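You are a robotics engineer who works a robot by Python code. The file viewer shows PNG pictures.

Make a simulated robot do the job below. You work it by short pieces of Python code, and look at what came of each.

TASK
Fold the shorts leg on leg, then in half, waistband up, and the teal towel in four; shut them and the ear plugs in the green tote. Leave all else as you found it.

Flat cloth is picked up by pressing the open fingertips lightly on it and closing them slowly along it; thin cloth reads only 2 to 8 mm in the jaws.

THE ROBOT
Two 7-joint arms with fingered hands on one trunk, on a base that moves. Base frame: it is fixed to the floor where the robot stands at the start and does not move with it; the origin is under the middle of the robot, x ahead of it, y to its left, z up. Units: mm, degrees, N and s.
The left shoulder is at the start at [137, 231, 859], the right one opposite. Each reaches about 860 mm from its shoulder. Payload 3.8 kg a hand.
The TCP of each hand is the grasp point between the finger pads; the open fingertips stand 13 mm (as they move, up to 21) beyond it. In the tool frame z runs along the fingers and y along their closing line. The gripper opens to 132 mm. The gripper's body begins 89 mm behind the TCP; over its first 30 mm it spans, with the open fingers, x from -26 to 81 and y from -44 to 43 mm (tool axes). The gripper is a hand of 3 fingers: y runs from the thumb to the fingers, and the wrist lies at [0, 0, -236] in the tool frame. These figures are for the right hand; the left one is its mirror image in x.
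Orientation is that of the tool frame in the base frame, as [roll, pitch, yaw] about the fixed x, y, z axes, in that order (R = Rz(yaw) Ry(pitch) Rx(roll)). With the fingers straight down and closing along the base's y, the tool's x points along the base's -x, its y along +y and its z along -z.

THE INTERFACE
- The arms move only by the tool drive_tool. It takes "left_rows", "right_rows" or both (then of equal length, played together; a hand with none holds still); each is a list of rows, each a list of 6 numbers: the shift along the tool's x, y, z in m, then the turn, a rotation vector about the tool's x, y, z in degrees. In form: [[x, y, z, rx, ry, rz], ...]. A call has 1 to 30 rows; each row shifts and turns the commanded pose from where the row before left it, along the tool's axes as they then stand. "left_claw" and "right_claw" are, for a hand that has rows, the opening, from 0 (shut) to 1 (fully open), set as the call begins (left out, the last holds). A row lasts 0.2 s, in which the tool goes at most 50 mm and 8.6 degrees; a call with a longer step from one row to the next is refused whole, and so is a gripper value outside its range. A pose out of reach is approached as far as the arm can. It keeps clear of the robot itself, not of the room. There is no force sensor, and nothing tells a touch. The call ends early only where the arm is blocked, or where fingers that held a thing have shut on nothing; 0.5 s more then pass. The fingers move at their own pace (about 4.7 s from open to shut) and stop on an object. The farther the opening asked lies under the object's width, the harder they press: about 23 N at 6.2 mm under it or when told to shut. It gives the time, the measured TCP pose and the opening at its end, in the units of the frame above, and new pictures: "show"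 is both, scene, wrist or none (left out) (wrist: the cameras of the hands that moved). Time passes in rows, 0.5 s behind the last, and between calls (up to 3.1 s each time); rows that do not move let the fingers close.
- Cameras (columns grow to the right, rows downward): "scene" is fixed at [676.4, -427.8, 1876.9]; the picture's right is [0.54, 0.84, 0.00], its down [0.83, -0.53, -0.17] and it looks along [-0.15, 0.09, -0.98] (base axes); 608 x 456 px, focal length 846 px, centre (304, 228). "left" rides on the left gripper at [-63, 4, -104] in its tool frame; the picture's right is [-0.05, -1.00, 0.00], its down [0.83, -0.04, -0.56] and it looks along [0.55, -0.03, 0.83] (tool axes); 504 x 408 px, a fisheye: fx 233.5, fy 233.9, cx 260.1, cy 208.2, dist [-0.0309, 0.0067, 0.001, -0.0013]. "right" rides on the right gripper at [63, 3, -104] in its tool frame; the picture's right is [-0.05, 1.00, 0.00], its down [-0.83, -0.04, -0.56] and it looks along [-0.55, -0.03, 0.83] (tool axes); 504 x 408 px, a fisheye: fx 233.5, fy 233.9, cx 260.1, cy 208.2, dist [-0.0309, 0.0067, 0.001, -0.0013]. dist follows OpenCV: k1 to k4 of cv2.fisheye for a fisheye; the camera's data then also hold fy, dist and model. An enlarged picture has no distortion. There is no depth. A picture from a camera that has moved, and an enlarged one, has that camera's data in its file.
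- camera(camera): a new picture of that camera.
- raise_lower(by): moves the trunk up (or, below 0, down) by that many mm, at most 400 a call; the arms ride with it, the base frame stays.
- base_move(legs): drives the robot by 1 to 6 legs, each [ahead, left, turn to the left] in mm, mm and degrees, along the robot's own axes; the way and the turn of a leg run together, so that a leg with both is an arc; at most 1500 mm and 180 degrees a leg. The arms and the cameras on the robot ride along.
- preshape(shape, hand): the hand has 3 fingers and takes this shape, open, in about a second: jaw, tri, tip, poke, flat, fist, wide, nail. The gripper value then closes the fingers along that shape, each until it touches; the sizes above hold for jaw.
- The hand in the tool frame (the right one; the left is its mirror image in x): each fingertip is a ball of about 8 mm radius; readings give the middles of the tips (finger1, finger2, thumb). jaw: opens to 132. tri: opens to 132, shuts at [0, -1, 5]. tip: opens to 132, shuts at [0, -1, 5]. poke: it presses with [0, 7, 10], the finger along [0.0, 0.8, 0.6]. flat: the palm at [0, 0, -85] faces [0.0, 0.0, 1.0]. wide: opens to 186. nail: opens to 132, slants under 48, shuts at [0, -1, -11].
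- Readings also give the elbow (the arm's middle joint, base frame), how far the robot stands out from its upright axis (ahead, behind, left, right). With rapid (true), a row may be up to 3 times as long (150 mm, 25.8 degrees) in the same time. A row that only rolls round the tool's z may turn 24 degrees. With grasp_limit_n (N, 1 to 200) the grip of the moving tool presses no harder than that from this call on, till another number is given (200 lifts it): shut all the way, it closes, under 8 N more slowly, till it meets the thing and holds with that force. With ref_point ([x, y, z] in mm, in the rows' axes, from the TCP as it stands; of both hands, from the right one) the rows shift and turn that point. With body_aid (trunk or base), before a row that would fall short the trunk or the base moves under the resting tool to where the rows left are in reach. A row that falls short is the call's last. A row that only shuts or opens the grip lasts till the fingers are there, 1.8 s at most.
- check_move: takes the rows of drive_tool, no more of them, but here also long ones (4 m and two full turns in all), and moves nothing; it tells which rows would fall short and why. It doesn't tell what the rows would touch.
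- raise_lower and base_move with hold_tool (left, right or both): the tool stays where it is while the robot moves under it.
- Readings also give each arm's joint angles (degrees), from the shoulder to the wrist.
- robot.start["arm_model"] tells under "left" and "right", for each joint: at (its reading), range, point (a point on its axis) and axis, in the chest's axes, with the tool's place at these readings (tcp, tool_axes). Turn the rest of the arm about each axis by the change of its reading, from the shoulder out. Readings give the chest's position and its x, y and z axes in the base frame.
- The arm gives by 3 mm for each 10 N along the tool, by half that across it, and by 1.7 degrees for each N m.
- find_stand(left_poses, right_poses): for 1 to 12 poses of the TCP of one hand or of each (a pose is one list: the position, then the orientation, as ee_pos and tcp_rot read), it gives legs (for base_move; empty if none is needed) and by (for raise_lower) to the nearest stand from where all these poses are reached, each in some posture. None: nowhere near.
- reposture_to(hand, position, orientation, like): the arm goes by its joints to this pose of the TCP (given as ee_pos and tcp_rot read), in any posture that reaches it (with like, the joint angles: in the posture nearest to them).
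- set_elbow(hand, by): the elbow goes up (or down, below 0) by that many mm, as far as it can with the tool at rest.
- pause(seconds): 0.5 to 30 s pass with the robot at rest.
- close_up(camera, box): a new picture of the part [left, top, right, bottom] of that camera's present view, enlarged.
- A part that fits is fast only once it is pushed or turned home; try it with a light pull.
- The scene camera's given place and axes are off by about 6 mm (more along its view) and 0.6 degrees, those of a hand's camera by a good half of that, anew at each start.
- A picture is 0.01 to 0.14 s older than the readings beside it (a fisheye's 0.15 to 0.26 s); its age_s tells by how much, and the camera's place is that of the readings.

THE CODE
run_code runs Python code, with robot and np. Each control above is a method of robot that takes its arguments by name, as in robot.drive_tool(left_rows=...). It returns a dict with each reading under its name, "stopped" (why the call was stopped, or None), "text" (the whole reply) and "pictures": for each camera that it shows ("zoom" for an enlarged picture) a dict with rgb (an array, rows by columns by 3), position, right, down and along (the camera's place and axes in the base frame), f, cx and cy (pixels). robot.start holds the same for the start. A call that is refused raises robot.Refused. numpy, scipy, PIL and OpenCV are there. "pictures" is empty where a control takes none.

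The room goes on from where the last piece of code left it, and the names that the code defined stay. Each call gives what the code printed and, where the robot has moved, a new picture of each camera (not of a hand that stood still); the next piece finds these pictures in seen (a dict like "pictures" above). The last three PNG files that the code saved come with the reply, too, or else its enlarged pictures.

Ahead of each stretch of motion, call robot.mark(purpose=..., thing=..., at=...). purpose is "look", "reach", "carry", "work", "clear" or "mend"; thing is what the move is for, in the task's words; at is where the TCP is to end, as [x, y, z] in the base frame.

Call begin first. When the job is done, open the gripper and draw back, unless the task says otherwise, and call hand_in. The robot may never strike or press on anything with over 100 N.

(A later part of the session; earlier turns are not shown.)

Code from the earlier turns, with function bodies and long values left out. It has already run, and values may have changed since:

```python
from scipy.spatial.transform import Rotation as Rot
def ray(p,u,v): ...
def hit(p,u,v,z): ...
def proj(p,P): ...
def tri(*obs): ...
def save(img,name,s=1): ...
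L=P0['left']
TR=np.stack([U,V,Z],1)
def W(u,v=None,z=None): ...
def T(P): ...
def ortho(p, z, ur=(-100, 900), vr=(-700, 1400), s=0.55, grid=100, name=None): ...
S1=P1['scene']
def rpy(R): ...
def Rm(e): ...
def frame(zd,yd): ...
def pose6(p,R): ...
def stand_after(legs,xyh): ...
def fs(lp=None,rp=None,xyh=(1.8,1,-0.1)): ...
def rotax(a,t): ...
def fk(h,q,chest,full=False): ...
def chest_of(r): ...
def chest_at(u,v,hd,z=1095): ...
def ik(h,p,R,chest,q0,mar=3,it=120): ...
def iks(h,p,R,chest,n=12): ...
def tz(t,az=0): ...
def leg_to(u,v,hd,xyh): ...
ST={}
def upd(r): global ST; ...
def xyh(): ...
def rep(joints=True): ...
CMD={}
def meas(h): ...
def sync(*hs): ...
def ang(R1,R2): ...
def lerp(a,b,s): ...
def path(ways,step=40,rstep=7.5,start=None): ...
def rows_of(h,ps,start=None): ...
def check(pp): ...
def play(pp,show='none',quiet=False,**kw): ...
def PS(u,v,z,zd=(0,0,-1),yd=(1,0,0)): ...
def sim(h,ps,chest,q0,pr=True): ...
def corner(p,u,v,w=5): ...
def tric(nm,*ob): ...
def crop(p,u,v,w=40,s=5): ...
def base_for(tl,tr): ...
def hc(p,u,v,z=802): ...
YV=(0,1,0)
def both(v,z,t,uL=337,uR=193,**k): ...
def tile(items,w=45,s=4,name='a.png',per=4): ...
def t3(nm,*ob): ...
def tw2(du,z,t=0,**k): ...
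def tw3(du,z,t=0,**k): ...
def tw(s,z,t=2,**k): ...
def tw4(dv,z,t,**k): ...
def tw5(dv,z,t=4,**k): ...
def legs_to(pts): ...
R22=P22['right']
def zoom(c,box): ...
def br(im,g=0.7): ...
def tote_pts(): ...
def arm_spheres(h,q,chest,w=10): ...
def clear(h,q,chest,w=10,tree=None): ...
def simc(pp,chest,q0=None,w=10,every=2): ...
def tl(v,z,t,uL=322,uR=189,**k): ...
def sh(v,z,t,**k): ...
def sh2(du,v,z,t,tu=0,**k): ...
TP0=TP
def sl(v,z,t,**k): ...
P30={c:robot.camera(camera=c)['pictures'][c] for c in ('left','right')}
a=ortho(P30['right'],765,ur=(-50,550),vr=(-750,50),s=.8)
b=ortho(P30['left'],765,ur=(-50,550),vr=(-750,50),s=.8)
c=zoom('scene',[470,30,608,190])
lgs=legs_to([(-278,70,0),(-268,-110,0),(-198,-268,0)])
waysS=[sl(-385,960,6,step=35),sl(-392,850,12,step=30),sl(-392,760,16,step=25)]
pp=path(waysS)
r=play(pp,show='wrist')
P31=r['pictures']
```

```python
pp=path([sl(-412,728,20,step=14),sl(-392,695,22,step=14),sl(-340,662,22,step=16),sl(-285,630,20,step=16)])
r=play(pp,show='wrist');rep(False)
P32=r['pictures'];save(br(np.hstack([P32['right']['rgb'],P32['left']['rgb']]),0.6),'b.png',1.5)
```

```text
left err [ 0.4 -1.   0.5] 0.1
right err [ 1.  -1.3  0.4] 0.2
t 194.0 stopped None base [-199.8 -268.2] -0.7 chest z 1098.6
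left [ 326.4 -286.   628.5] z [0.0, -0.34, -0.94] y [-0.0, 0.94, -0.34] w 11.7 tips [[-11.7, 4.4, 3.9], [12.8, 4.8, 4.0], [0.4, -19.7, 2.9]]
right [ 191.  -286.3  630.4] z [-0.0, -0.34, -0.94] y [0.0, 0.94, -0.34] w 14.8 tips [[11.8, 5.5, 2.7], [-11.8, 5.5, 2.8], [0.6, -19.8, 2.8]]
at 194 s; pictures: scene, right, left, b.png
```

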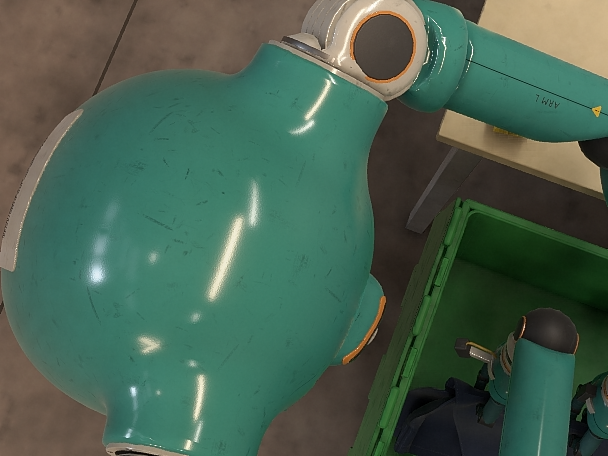

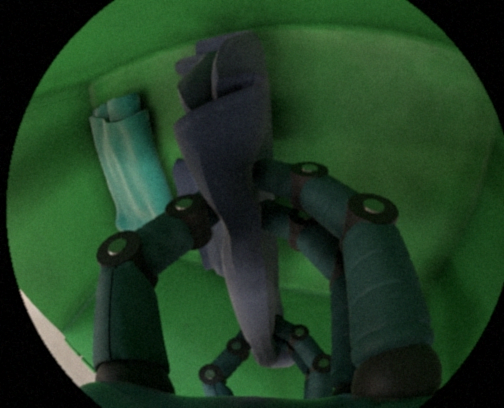

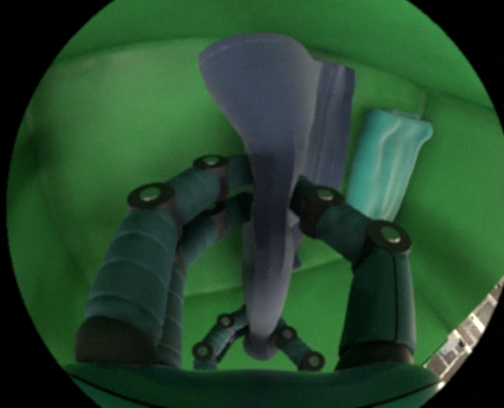

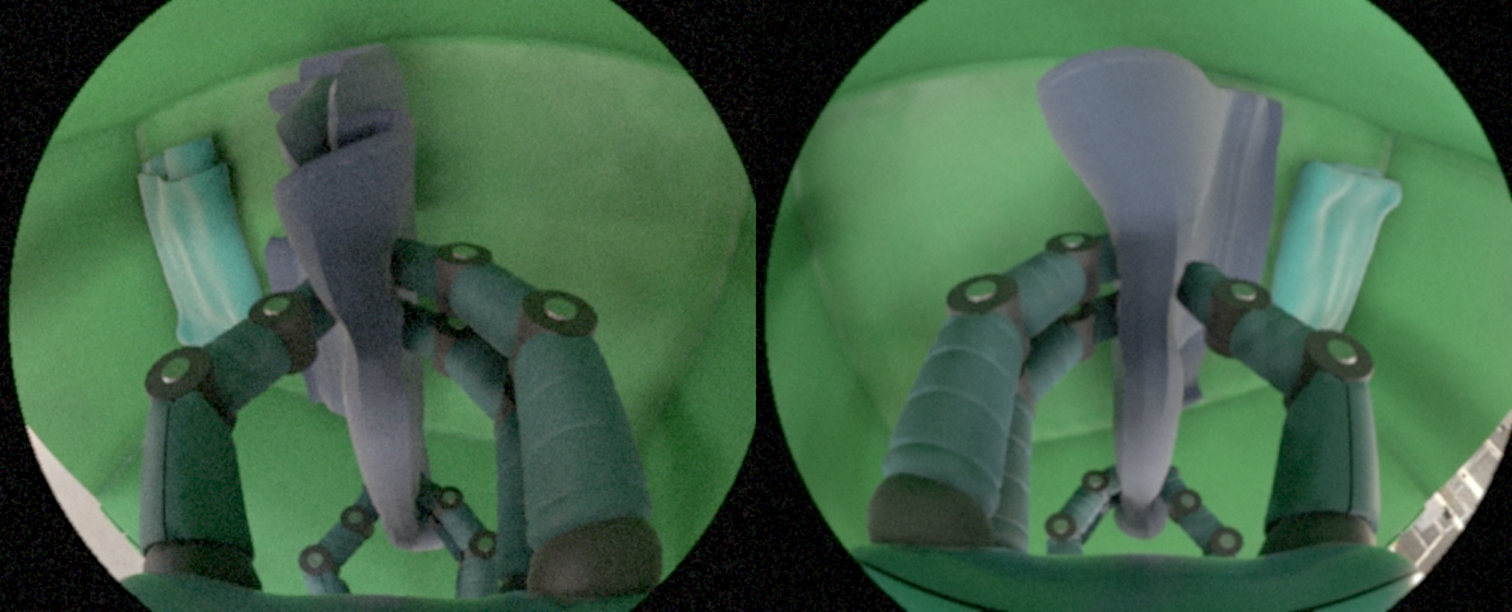

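```python
c=zoom('scene',[380,340,540,456]);a=zoom('right',[150,10,310,170])
save(br(c['rgb'],0.45),'c.png',1.5);save(br(a['rgb'],0.5),'b.png',1.5)
R32=P32['right'];L32=P32['left']
print([T(hit(R32,*q,512)) for q in [(201,41),(181,62),(178,160)]],T(hit(L32,355,69,512)))
```

```text
[array([  85.4, -389.2,  512. ]), array([ 104.3, -417.8,  512. ]), array([ 225.9, -445.4,  512. ])] [ 408.6 -441.2  512. ]
at 194 s; pictures: c.png, b.png
```

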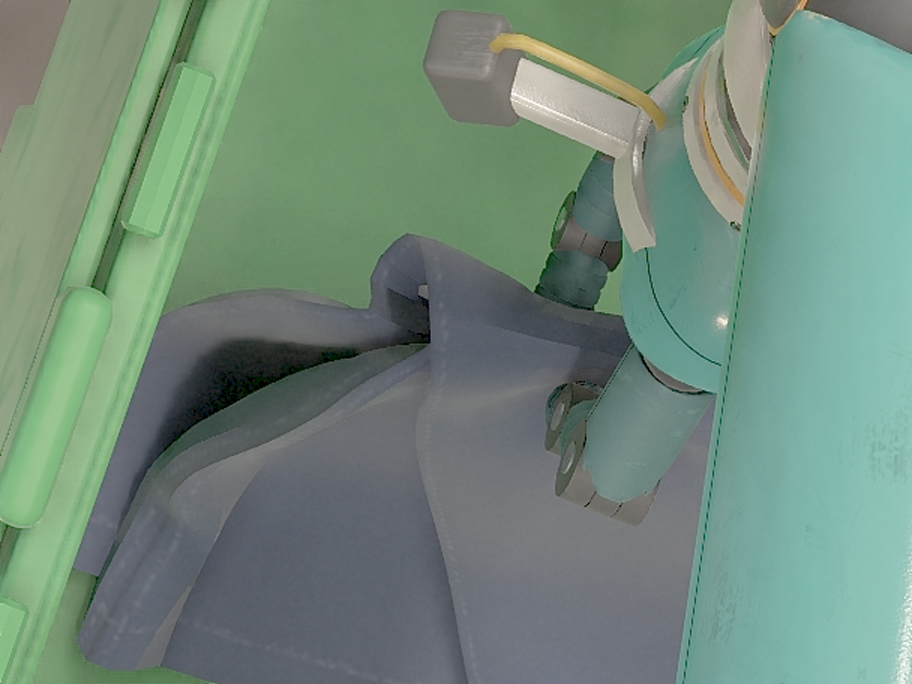

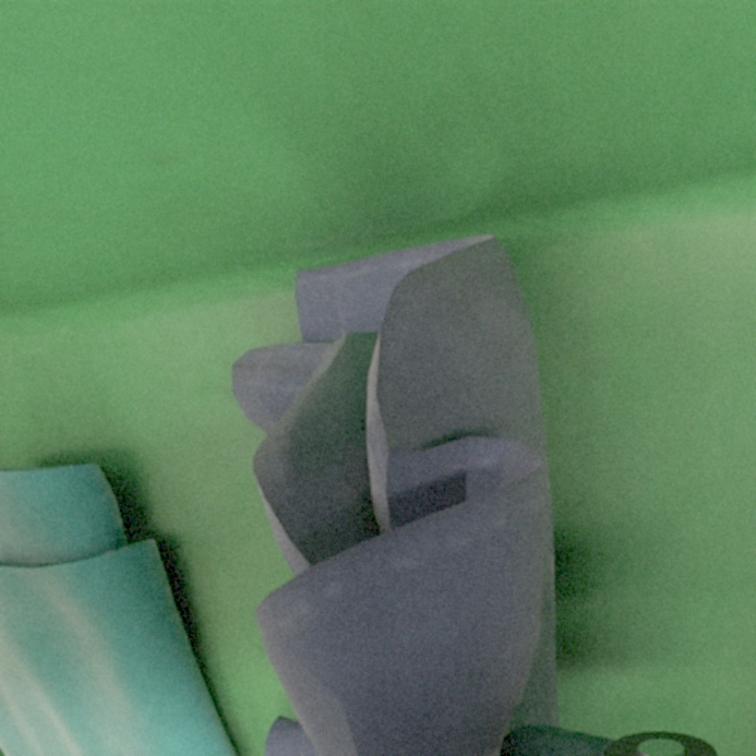

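```python
pp=path([sl(-232,588,16,step=17),sl(-192,556,10,step=14),sl(-176,540,6,step=10)])
print([clear(h,ik(h,*pp[h][-1],chest_of(ST),ST[h+'_joint angles'])[0],chest_of(ST),56) for h in pp])
r=play(pp,show='wrist');rep()
P33=r['pictures'];save(br(np.hstack([P33['right']['rgb'],P33['left']['rgb']]),0.6),'b.png',1.5)
print([clear(h,ST[h+'_joint angles'],chest_of(ST),56) for h in pp])
```

```text
[(20, 'cam'), (28, 'fing')]
left err [ 0.3 -1.6  0.9] 0.2
right err [ 1.  -1.6  0.9] 0.3
t 196.8 stopped None base [-199.8 -268.2] -0.7 chest z 1098.6
left [ 326.3 -177.6  538.9] z [0.0, -0.1, -0.99] y [-0.0, 0.99, -0.1] w 11.5 tips [[-11.7, 4.4, 3.9], [12.0, 6.0, 4.1], [0.4, -19.7, 2.9]]
    q [82.2, 31.0, -89.5, 60.6, -99.4, 52.1, -38.8] elbow [158.3  27.4 942.9]
right [ 191.  -177.6  540.9] z [0.0, -0.1, -0.99] y [-0.0, 0.99, -0.1] w 14.2 tips [[11.7, 6.1, 4.0], [-11.7, 4.7, 4.3], [0.0, -19.2, 2.6]]
    q [86.2, 2.2, -96.0, 58.3, 67.6, -68.0, -6.6] elbow [ 132.1 -406.3  924.1]
[(20, 'cam'), (29, 'fing')]
at 197 s; pictures: scene, right, left, b.png
```

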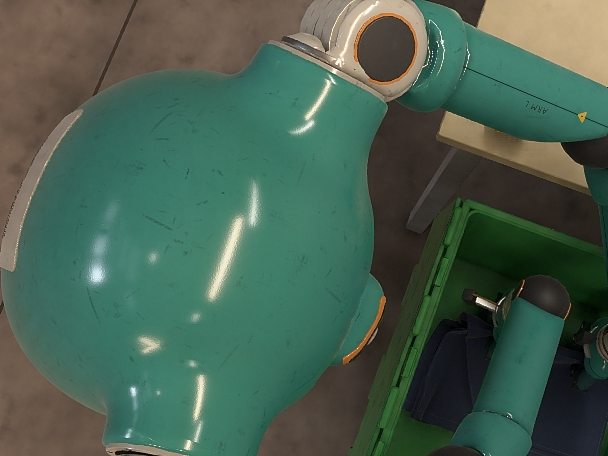

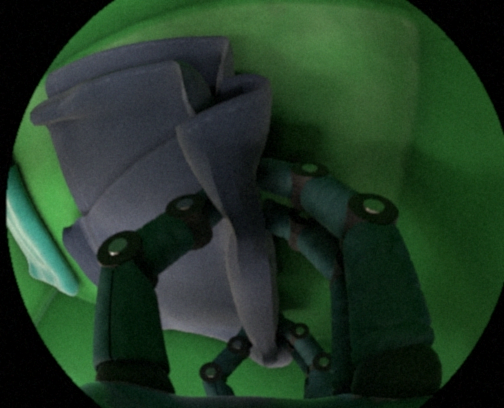

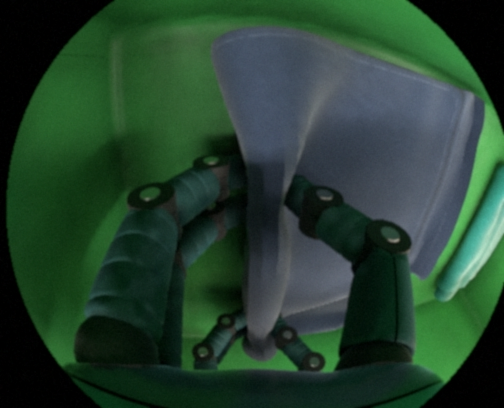

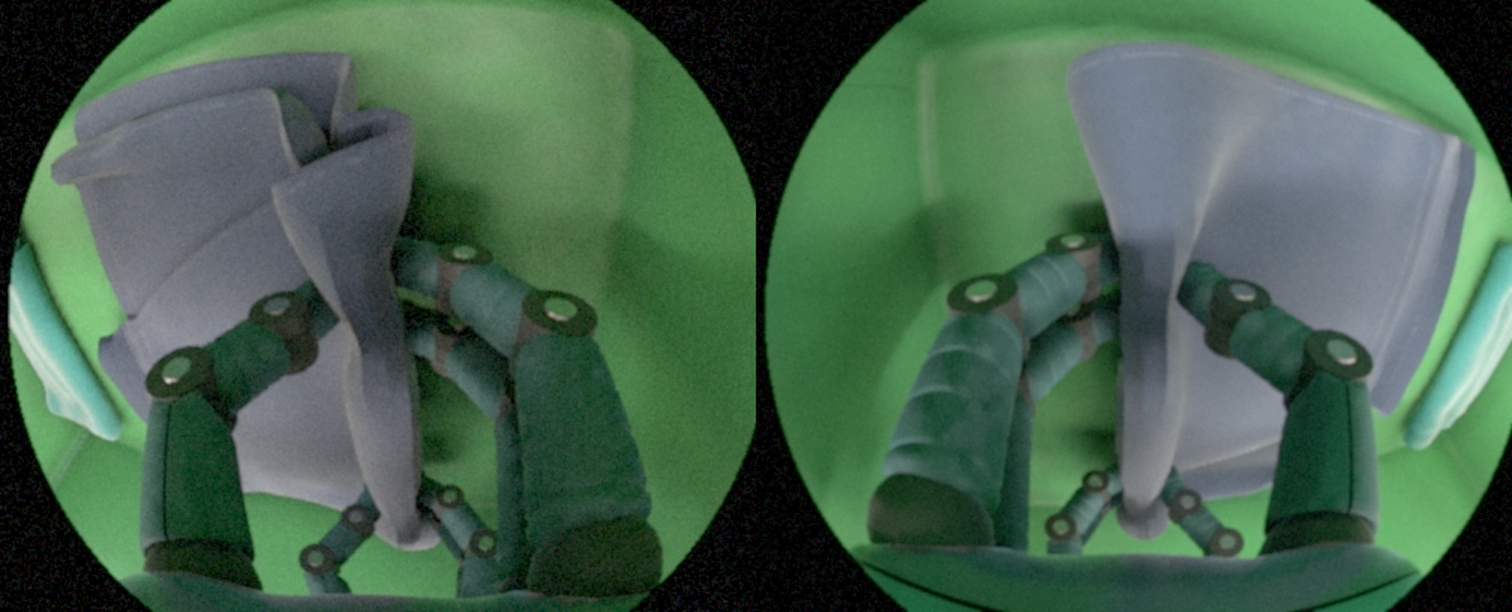

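```python
R33=P33['right'];L33=P33['left']
print('waist',T(hit(R33,64,232,510)),T(hit(L33,424,277,510)),T(hit(L33,484,103,520)),'left wall foot',T(hit(R33,419,60,507)),T(hit(L33,112,60,507)))
pp=path([sl(-174,536,5,n=1),sl(-162,536,4,n=6),dict(n=1)])
robot.mark(purpose='clear',thing='shorts',at=pp['right'][-1][0].tolist())
r=play(pp,show='wrist',left_claw=0.42,right_claw=0.42);rep(False)
P34=r['pictures'];save(br(np.hstack([P34['right']['rgb'],P34['left']['rgb']]),0.6),'b.png',1.5)
```

```text
waist [ 258.2 -434.3  510. ] [ 181.9 -418.6  510. ] [ 413.5 -369.9  520. ] left wall foot [109.8 -82.1 507. ] [405.6 -90.  507. ]
left err [ 0.8 -0.7  1. ] 0.2
right err [-0.2 -1.3  0.1] 0.4
t 198.7 stopped None base [-199.8 -268.2] -0.7 chest z 1098.6
left [ 326.8 -162.7  535. ] z [-0.0, -0.07, -1.0] y [0.0, 1.0, -0.07] w 55.9 tips [[-11.9, 35.7, 5.2], [11.0, 35.9, 4.5], [-0.1, -36.9, 4.1]]
right [ 189.8 -163.3  536.1] z [-0.0, -0.07, -1.0] y [0.01, 1.0, -0.07] w 55.4 tips [[12.1, 35.5, 5.1], [-12.2, 36.1, 5.1], [-0.6, -36.9, 3.8]]
at 199 s; pictures: scene, right, left, b.png
```

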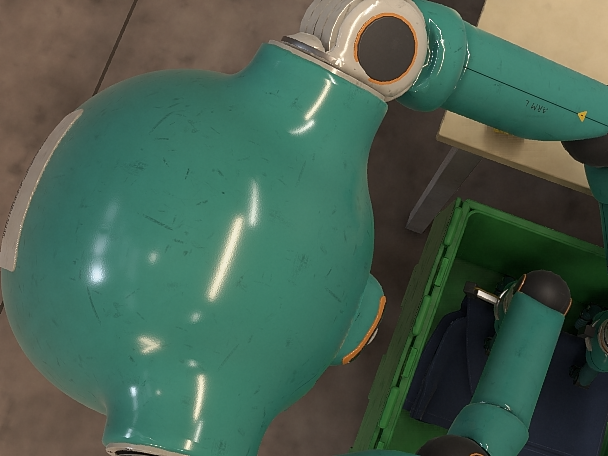

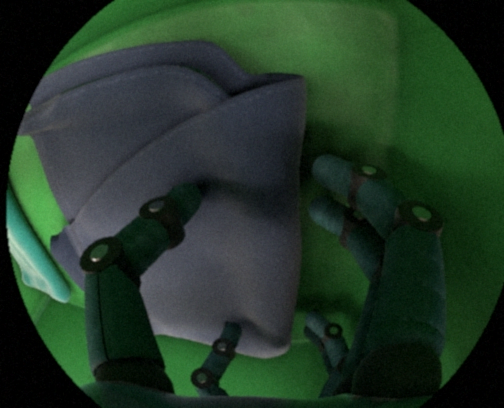

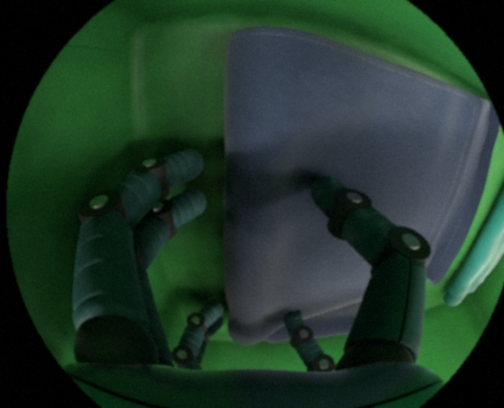

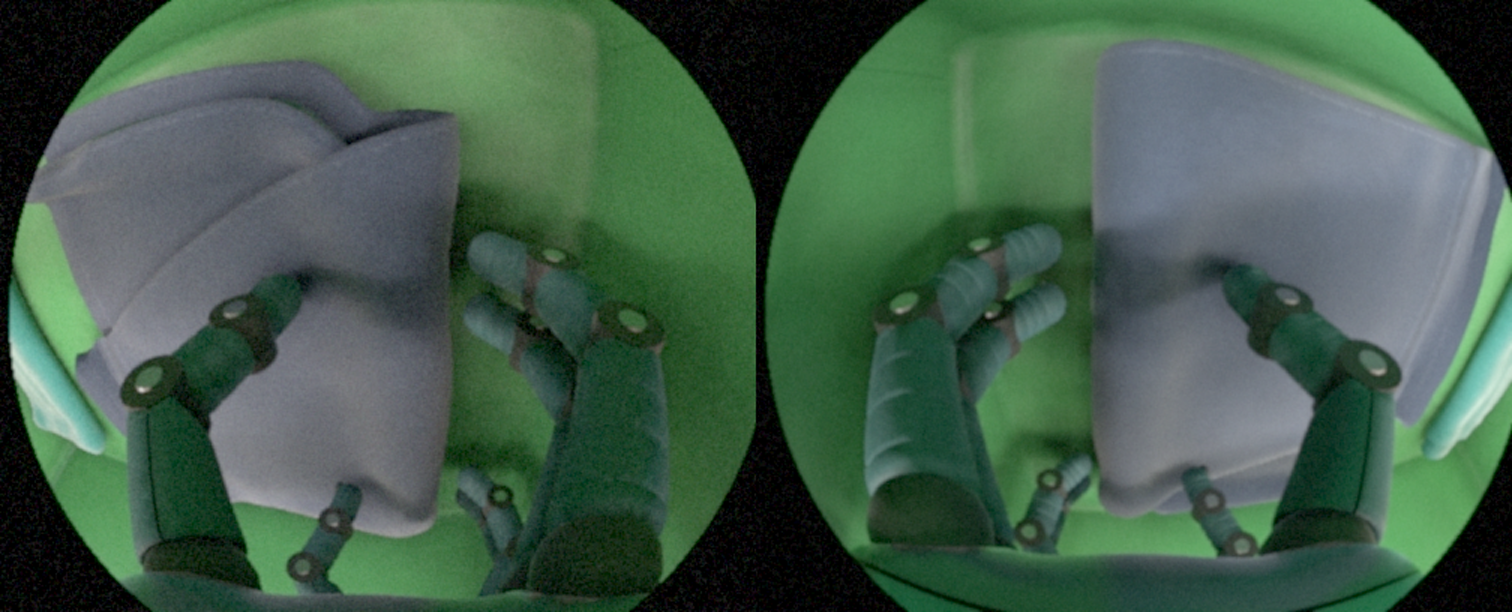

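```python
pp=path([sl(-165,570,4,step=17),sl(-215,735,4,step=40)])
robot.mark(purpose='clear',thing='shorts',at=pp['right'][-1][0].tolist())
r=play(pp,show='wrist');rep()
P35=r['pictures']
a=ortho(P35['left'],515,ur=(50,450),vr=(-660,-50),s=1.1,grid=50);b=ortho(P35['right'],515,ur=(50,450),vr=(-660,-50),s=1.1,grid=50)
save(br(np.hstack([a,b]),0.6),'a.png')
# ear plugs from earlier views
for nm,ob in dict(TL=[(S1,513,62),(L,154,103)],TFL=[(S1,546,68),(L,102.5,55)]).items(): t3(nm,*ob)
for z in (850,860,870): print(z,[T(hit(S1,*q,z)) for q in [(513,62),(546,68),(536,127),(501,122)]])
print([T(hit(S1,*q,800)) for q in [(493,131),(527,137)]])
a=ortho(P30['right'],860,ur=(0,200),vr=(-20,200),s=2.5,grid=50);b=ortho(S1,860,ur=(0,200),vr=(-20,200),s=2.5,grid=50);save(np.hstack([a,b]),'b.png')
```

```text
left err [ 0.3 -0.9  0.1] 0.2
right err [ 0.4 -1.8  0. ] 0.3
t 200.8 stopped None base [-199.8 -268.2] -0.7 chest z 1097.9
left [ 326.3 -215.9  733.1] z [0.0, -0.07, -1.0] y [-0.0, 1.0, -0.07] w 55.9 tips [[-11.9, 35.7, 5.2], [11.0, 35.9, 4.5], [-0.1, -36.9, 4.1]]
    q [100.2, 41.6, -85.9, 86.1, -94.2, 69.8, -22.7] elbow [ 192.1   51.8 1057.2]
right [ 190.4 -216.8  735. ] z [0.01, -0.07, -1.0] y [-0.0, 1.0, -0.07] w 55.4 tips [[12.1, 35.5, 5.1], [-12.2, 36.1, 5.1], [-0.6, -36.9, 3.8]]
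    q [101.8, 23.9, -85.7, 97.7, 77.4, -82.6, 6.8] elbow [ 195.3 -492.7 1035. ]
TL [ 61.  122.8 820.4] [2. 2.]
TFL [100.1 116.5 847.8] [2.6 2.6]
850 [array([ 57.7, 111.7, 850. ]), array([ 99.7, 118.4, 850. ]), array([110.8,  39.5, 850. ]), array([ 67.4,  30.7, 850. ])]
860 [array([ 56.6, 107.2, 860. ]), array([ 98.1, 113.8, 860. ]), array([109.1,  35.7, 860. ]), array([ 66.2,  27. , 860. ])]
870 [array([ 55.4, 102.7, 870. ]), array([ 96.6, 109.2, 870. ]), array([107.5,  31.9, 870. ]), array([ 65. ,  23.3, 870. ])]
[array([ 67.3,  33.9, 800. ]), array([111.9,  41.4, 800. ])]
at 201 s; pictures: scene, right, left, a.png, b.png
```

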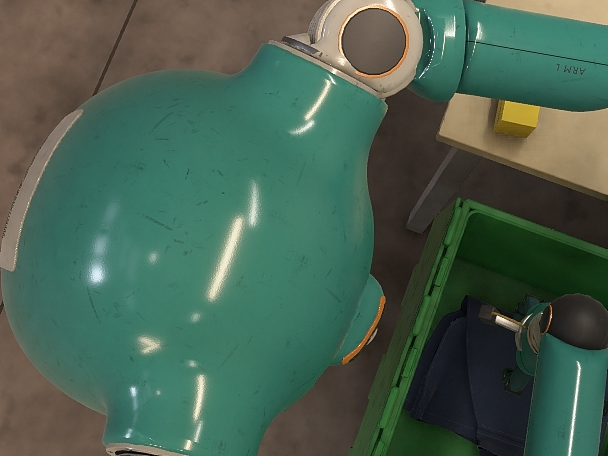

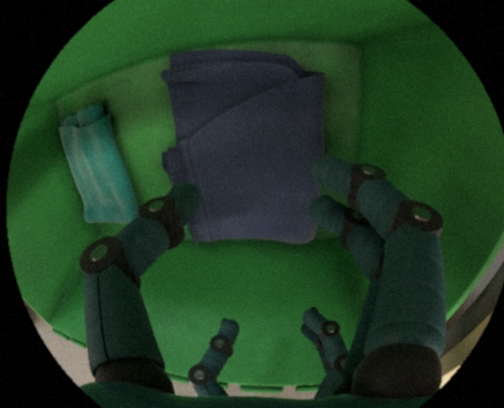

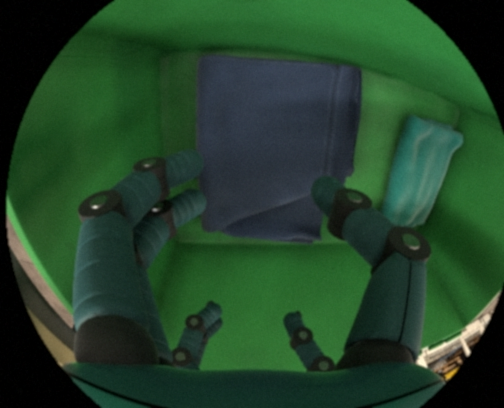

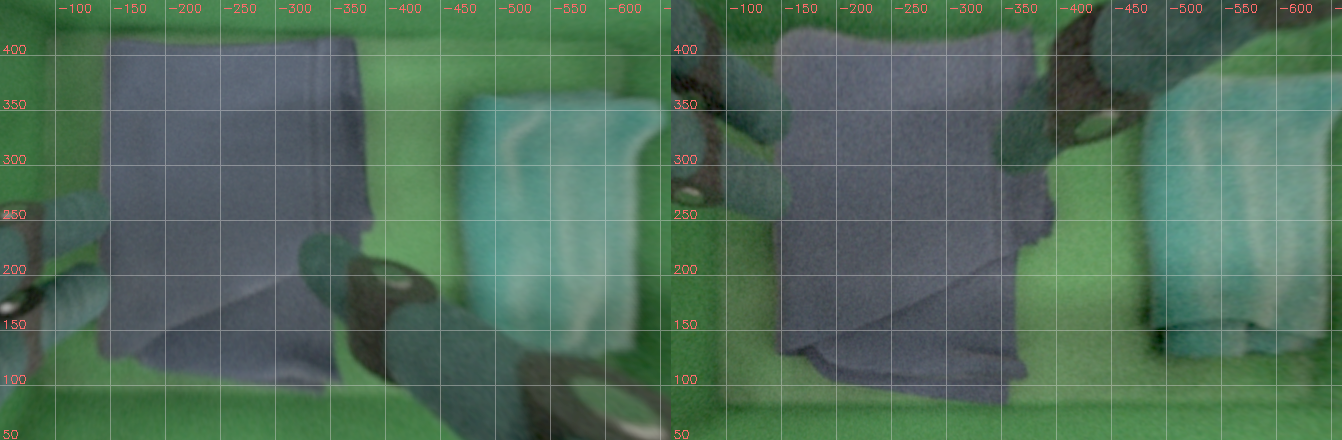

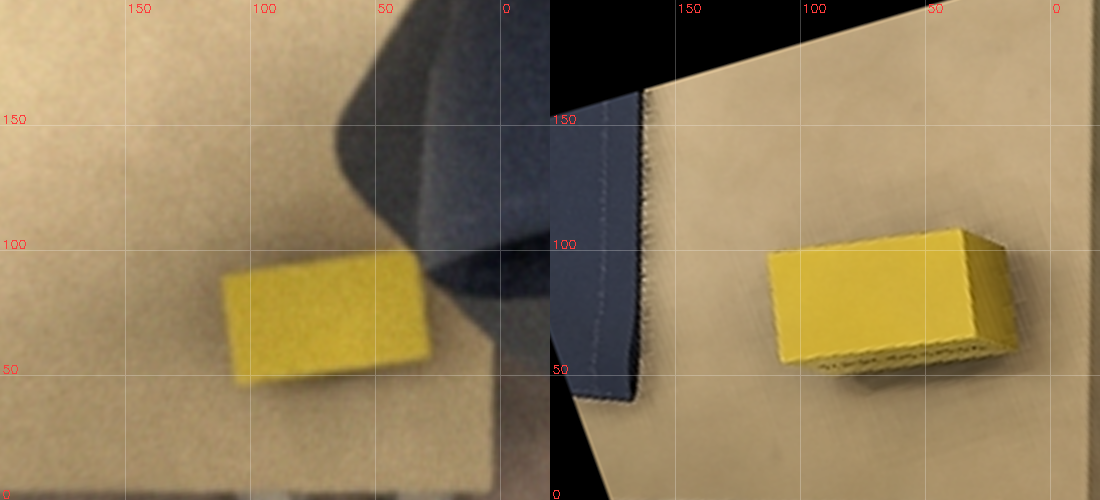

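```python
YB=(-0.12,0.99,0);zdB=(-np.sin(np.radians(12))*0.99,-np.sin(np.radians(12))*0.12,-np.cos(np.radians(12)))
Rpick=frame(zdB,YB)
Rplace=Rot.from_euler('z',83,degrees=True).as_matrix()@Rpick
print((TR.T@Rplace).round(2).tolist())
w1=[dict(left=PS(310,-200,860,tz(3,-90),YV),right=PS(185,-260,860,tz(3,-90),YV)),
    dict(left=PS(210,-60,935,tz(-5),YV),right=PS(150,-480,900,tz(3,-90),YV)),
    dict(left=(W(92,74,915),Rpick),right=PS(110,-720,890,tz(15,90),YV))]
w2=[dict(left=(W(82,74,826),Rpick),step=20),dict(left=(W(88,70,900),Rpick)),dict(left=(W(190,-380,860),Rplace)),dict(left=(W(190,-424,620),Rplace)),dict(left=(W(190,-424,532),Rplace))]
pp=path(w1+w2,step=45);print(len(pp['left']))
check(path(w1+w2[:2],step=45))
TP=TP0
simc({'left':pp['left']},chest_of(ST),w=95,every=3);
t3('blue far corner',(R22,85,293),(P32['right'],0,0)) if 0 else None
RB=seen['right']
```

```text
[[-0.0, -1.0, -0.0], [-0.98, 0.0, -0.21], [0.21, 0.0, -0.98]]
42
every row is in reach
left fingertips at the last pose, as now bent (base frame): [[520.0, 28.0, 894.0], [503.0, 11.0, 899.0], [563.0, -32.0, 897.0]]
right fingertips at the last pose, as now bent (base frame): [[1004.0, -598.0, 894.0], [1023.0, -584.0, 894.0], [1057.0, -647.0, 876.0]]
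l 0 [ 320.7 -210.   775.3] [103  45 -84  91 -92  73 -21] 0 elb [ 191.   65. 1082.] (78, 'fing')
l 3 [ 293.3 -176.7  872.5] [111  55 -80 102 -83  82 -19] 0 elb [ 174.  105. 1138.] (109, 'tip')
l 6 [ 243.3 -106.7  910. ] [111  70 -77 115 -77  86 -20] 0 elb [ 130.  168. 1163.] (133, 'tip')
l 9 [190.3 -37.7 931.7] [111  85 -76 125 -71  89 -23] 0 elb [  68.  223. 1180.] (160, 'tip')
l 12 [131.3  29.3 921.7] [107 101 -77 134 -69  87 -30] 0 elb [ -16.  264. 1188.] (150, 'tip')
l 15 [ 90.   74.  897.2] [102 113 -80 137 -70  83 -37] 0 elb [ -77.  276. 1195.] (142, 'tip')
l 18 [ 84.   74.  843.8] [ 96 110 -86 139 -79  75 -35] 0 elb [ -64.  277. 1186.] (99, 'tip')
l 21 [ 88.  70. 900.] [102 112 -80 138 -70  83 -36] 0 elb [ -76.  276. 1195.] (143, 'tip')
l 24 [113.5 -42.5 890. ] [105  92 -78 139 -71  78   6] 0 elb [  32.  247. 1173.] (119, 'tip')
l 27 [ 139. -155.  880.] [109  71 -80 133 -77  73  43] 0 elb [ 127.  174. 1155.] (107, 'tip')
l 30 [ 164.5 -267.5  870. ] [114  50 -82 122 -84  70  75] 0 elb [ 186.   74. 1145.] (105, 'tip')
l 33 [ 190. -380.  860.] [118  31 -84 104 -88  69  99] 0 elb [ 205.  -36. 1138.] (108, 'tip')
l 36 [ 190. -402.  740.] [108  21 -92  95 -99  60  99] 0 elb [ 202.  -69. 1065.] (51, 'fing')
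l 39 [ 190. -424.  620.] [  97   10  -99   76 -105   52   93] 0 elb [ 175. -109.  987.] (42, 'fing')
l 41 [ 190. -424.  532.] [  88    2 -102   58 -105   46   83] 0 elb [ 138. -132.  930.] (36, 'fing')
at 201 s; pictures: scene
```

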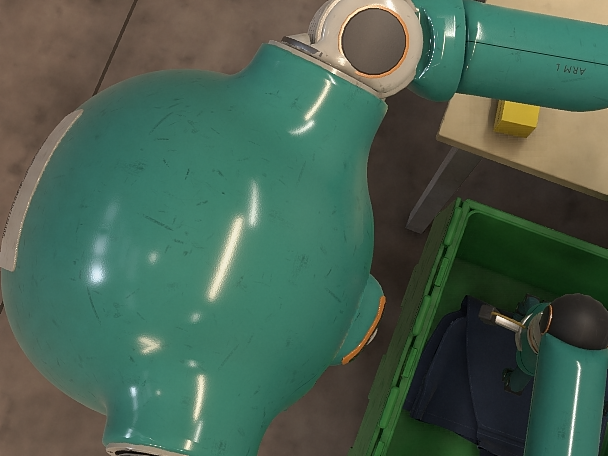

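```python
w1=[dict(left=PS(310,-200,860,tz(3,-90),YV),right=PS(185,-270,860,tz(3,-90),YV)),
    dict(left=PS(210,-60,935,tz(-5),YV),right=PS(150,-540,900,tz(10,90),YV)),
    dict(left=(W(92,74,905),Rpick),right=PS(90,-790,870,tz(30,90),YV))]
pp=path(w1,step=45);check(pp)
robot.mark(purpose='reach',thing='ear plugs',at=W(82,74,826).tolist())
r=play(pp,show='both',left_claw=0.82,right_claw=0.3);rep()
P36=r['pictures']
a=ortho(P36['left'],849,ur=(0,200),vr=(-20,200),s=2.5,grid=50);save(a,'a.png')
```

```text
every row is in reach
left fingertips at the last pose, as now bent (base frame): [[521.0, 33.0, 899.0], [504.0, 17.0, 903.0], [563.0, -27.0, 902.0]]
right fingertips at the last pose, as now bent (base frame): [[1033.0, -668.0, 884.0], [1052.0, -653.0, 884.0], [1081.0, -711.0, 848.0]]
left err [-0.1 -1.7  1. ] 0.3
right err [-0.5 -2.3 -0.2] 0.3
t 204.6 stopped None base [-199.9 -268.2] -0.7 chest z 1099.1
left [ 91.9  72.3 906. ] z [-0.2, -0.03, -0.98] y [-0.12, 0.99, -0.0] w 106.8 tips [[-11.8, 61.9, 5.5], [12.2, 62.4, 6.2], [0.1, -63.5, 4.2]]
    q [100.2, 112.6, -77.3, 137.2, -69.0, 84.0, -36.7] elbow [ -77.   275.8 1197.2]
right [  89.5 -792.3  869.8] z [0.0, 0.5, -0.87] y [0.0, 0.87, 0.5] w 38.9 tips [[12.2, 28.2, 6.0], [-13.1, 28.6, 5.0], [0.2, -29.5, 3.5]]
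    q [85.3, 125.4, -97.1, 96.2, 144.4, -71.7, -120.4] elbow [-152.9 -805.4 1215.9]
at 205 s; pictures: scene, right, left, a.png
```

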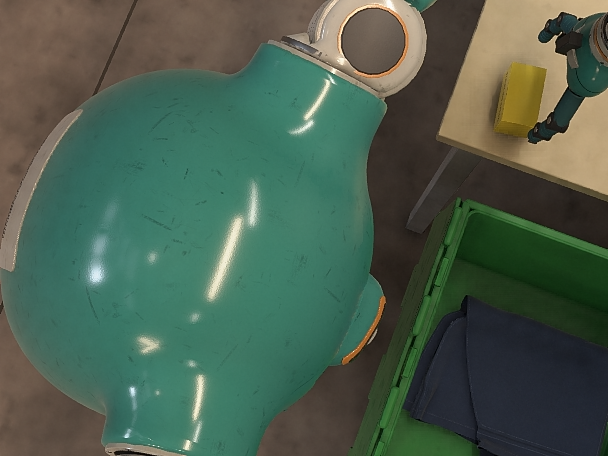

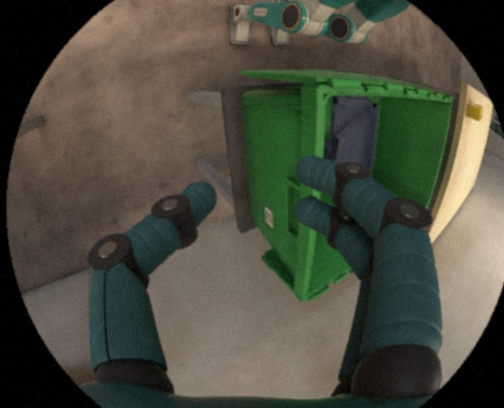

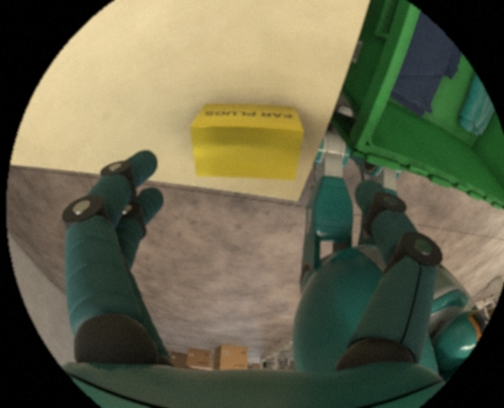

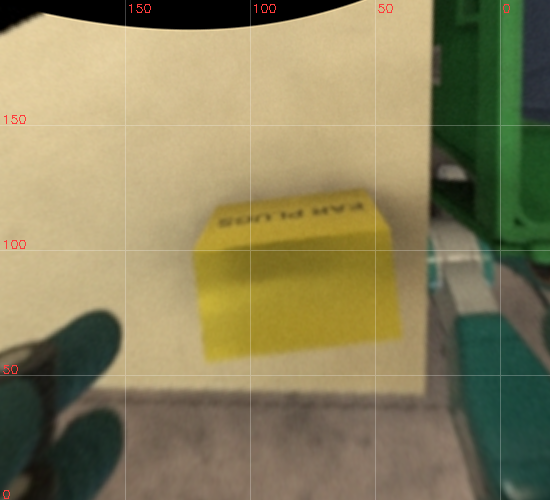

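```python
ZT1=zoom('right',[210,50,350,190]);ZT2=zoom('right',[220,190,360,330])
pp=path([dict(left=(W(86,81.5,860),Rpick),step=24),dict(left=(W(83,81.5,826),Rpick),step=14)])
robot.mark(purpose='reach',thing='ear plugs',at=pp['left'][-1][0].tolist())
r=play(pp)
r=play(path([dict(left=CMD['left'],n=1)]),show='wrist',left_claw=0.4,grasp_limit_n=12);rep(False)
save(br(np.hstack([ZT1['rgb'],ZT2['rgb']])),'b.png',1.4)
```

```text
left err [ 1.1 -0.3  0.7] 0.2
left err [ 1.  -0.8  0.8] 0.2
t 208.1 stopped None base [-199.8 -268.2] -0.7 chest z 1099.1
left [ 84.   80.7 826.8] z [-0.2, -0.02, -0.98] y [-0.12, 0.99, -0.0] w 73.3 tips [[-11.9, 43.8, 4.6], [11.7, 42.7, 4.8], [0.8, -49.2, 3.5]]
right [  89.8 -791.8  869.7] z [0.0, 0.5, -0.87] y [0.0, 0.87, 0.5] w 38.9 tips [[12.2, 28.2, 6.0], [-13.1, 28.6, 5.0], [0.2, -29.5, 3.5]]
at 208 s; pictures: scene, left, b.png
```

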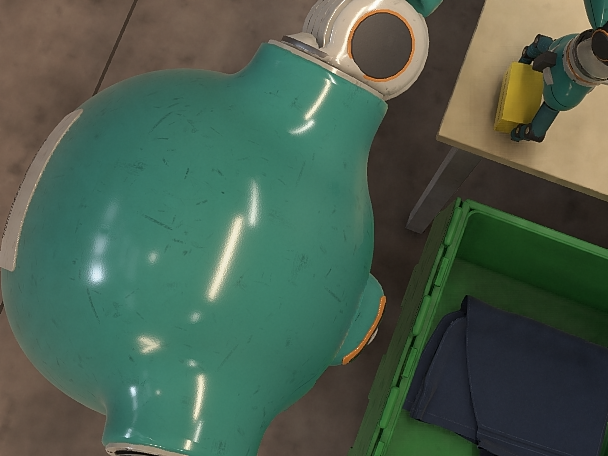

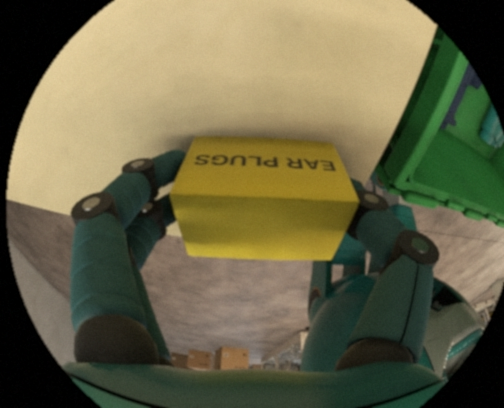

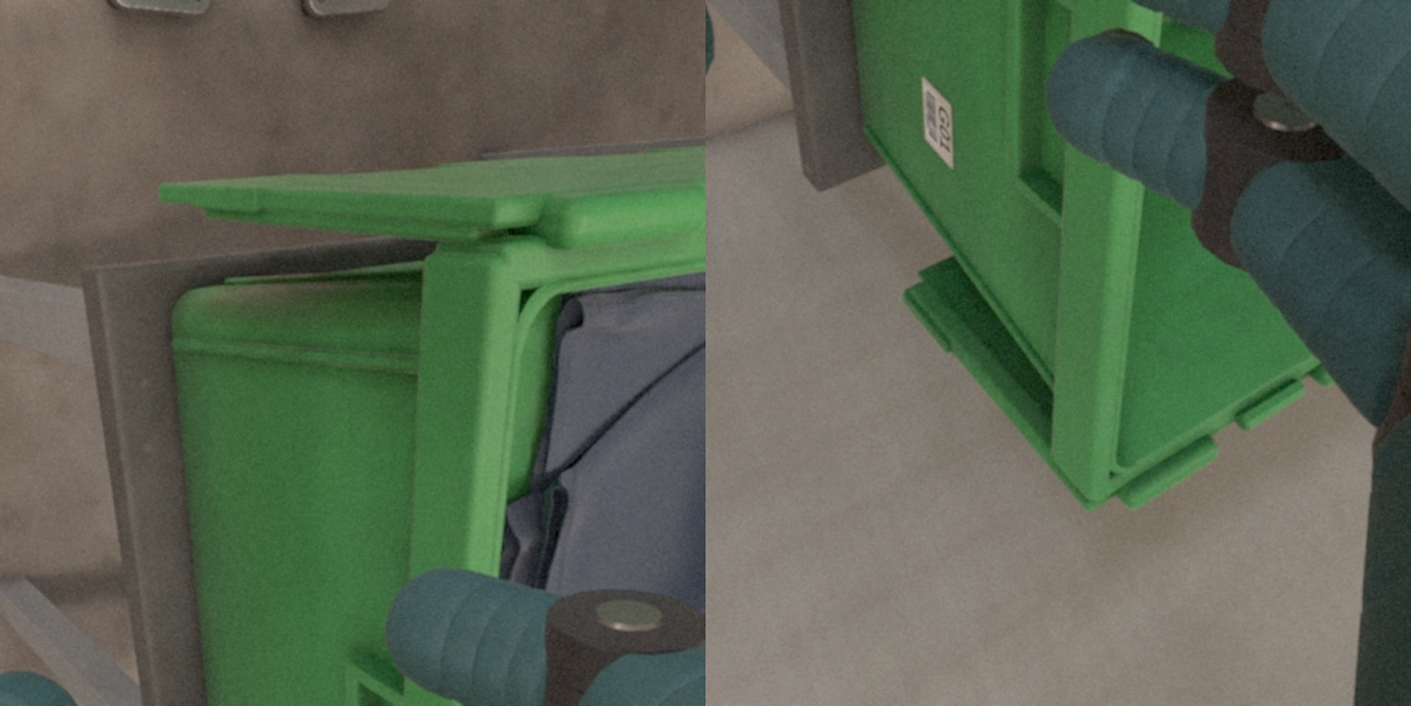

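```python
mid=lerp((W(0,0,0),Rpick),(W(0,0,0),Rplace),0.15)[1]
w2=[dict(left=(W(87,78,865),Rpick),step=20),dict(left=(W(110,0,890),mid),step=40),dict(left=(W(180,-340,850),Rplace),step=40),dict(left=(W(185,-420,700),Rplace),step=42),dict(left=(W(185,-424,565),Rplace),step=35)]
pp=path(w2);check(pp)
robot.mark(purpose='carry',thing='ear plugs',at=W(185,-424,532).tolist())
r=play(pp,show='wrist');rep()
P37=r['pictures'];save(br(P37['left']['rgb'],0.6),'b.png',1.6)
```

```text
every row is in reach
left fingertips at the last pose, as now bent (base frame): [[874.0, -355.0, 557.0], [888.0, -374.0, 562.0], [954.0, -309.0, 561.0]]
left err [ 0.7  0.2 -0.6] 0.3
t 213.5 stopped None base [-199.8 -268.2] -0.7 chest z 1099.4
left [ 185.7 -423.8  564.4] z [0.0, -0.2, -0.98] y [-1.0, 0.0, -0.0] w 72.8 tips [[-11.9, 43.8, 4.6], [12.2, 42.0, 4.1], [0.8, -49.2, 3.5]]
    q [91.3, 5.5, -100.9, 66.0, -106.7, 48.5, 88.6] elbow [ 152.2 -121.7  951.1]
right [  89.8 -791.7  869.8] z [0.0, 0.5, -0.87] y [0.0, 0.87, 0.5] w 38.9 tips [[12.2, 28.2, 6.0], [-13.1, 28.6, 5.0], [0.2, -29.5, 3.5]]
    q [85.3, 125.4, -96.9, 96.5, 144.1, -71.5, -120.0] elbow [-152.9 -805.4 1215.9]
at 213 s; pictures: scene, left, b.png
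```

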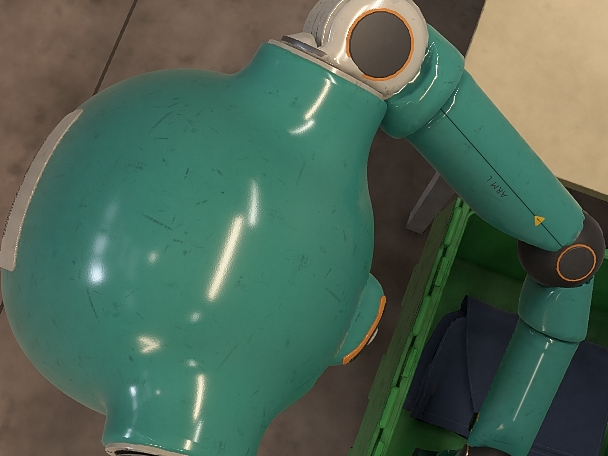

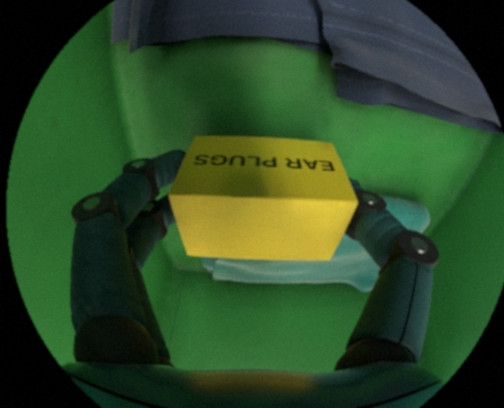

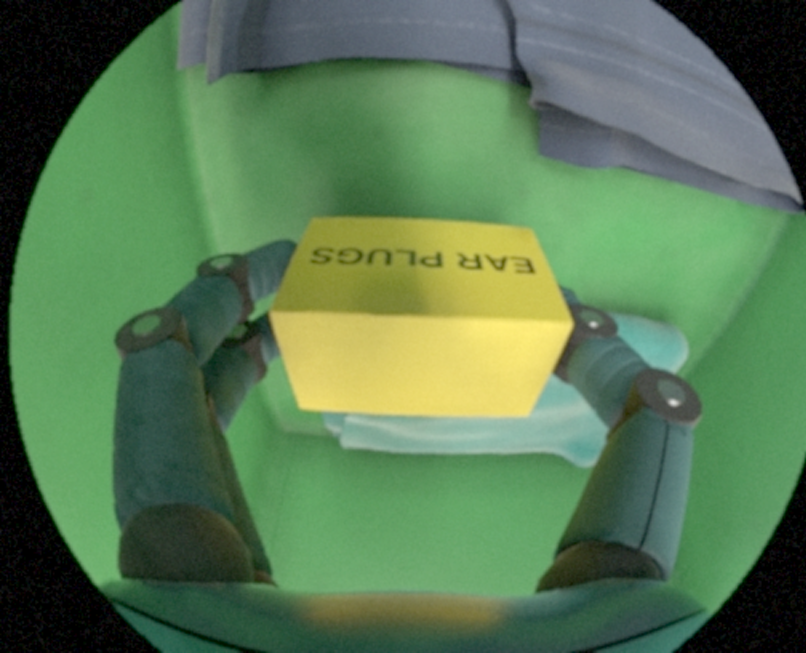

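```python
r=play(path([dict(left=(W(183,-422,540),Rplace),step=13),dict(left=(W(183,-422,529),Rplace),step=5)]),show='wrist');rep(False)
```

```text
left err [0.3 0.  2.2] 0.3
t 214.7 stopped None base [-199.8 -268.2] -0.7 chest z 1099.5
left [ 183.3 -422.   531.2] z [0.0, -0.2, -0.98] y [-1.0, 0.0, -0.0] w 72.5 tips [[-11.1, 42.1, 4.6], [12.2, 42.0, 4.1], [0.8, -49.2, 3.5]]
right [  89.5 -791.6  870.1] z [0.0, 0.5, -0.87] y [0.0, 0.87, 0.5] w 38.9 tips [[12.2, 28.2, 6.0], [-13.1, 28.6, 5.0], [0.2, -29.5, 3.5]]
at 215 s; pictures: scene, left
```

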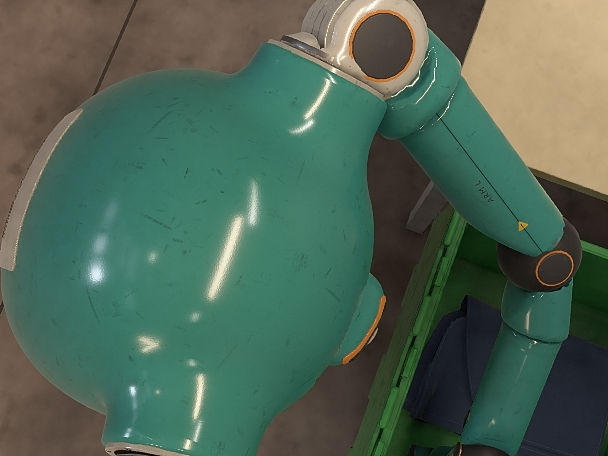

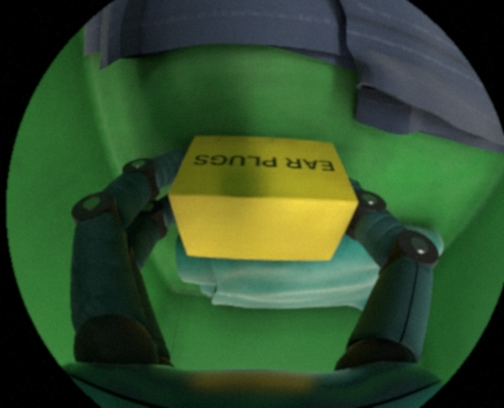

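```python
robot.mark(purpose='clear',thing='ear plugs',at=W(190,-380,830).tolist())
r=play(path([dict(left=(W(184,-422,531),Rplace),n=5)]),left_claw=0.76,grasp_limit_n=200)
r=play(path([dict(left=(W(185,-416,590),Rplace),step=20),dict(left=(W(200,-370,830),Rplace),step=42)]),show='wrist');rep()
P38=r['pictures']
save(br(ortho(P38['left'],520,ur=(50,450),vr=(-660,-50),s=1.6,grid=50),0.6),'a.png')
```

```text
left err [0.6 0.6 0.2] 0.2
left err [ 0.4 -0.3  0.7] 0.3
t 219.3 stopped None base [-199.8 -268.2] -0.7 chest z 1098.6
left [ 200.4 -370.3  830.7] z [-0.0, -0.2, -0.98] y [-1.0, 0.0, -0.0] w 98.0 tips [[-11.9, 57.8, 5.3], [12.4, 57.5, 4.7], [0.0, -59.1, 3.7]]
    q [115.3, 31.0, -86.4, 103.1, -90.3, 66.2, 97.2] elbow [ 205.7  -29.3 1123.9]
right [  89.6 -791.8  869.5] z [0.0, 0.5, -0.87] y [0.0, 0.87, 0.5] w 38.9 tips [[12.2, 28.2, 6.0], [-13.1, 28.6, 5.0], [0.2, -29.5, 3.5]]
    q [85.3, 125.6, -96.8, 96.5, 144.1, -71.6, -120.0] elbow [-152.9 -805.4 1215.9]
at 219 s; pictures: scene, left, a.png
```

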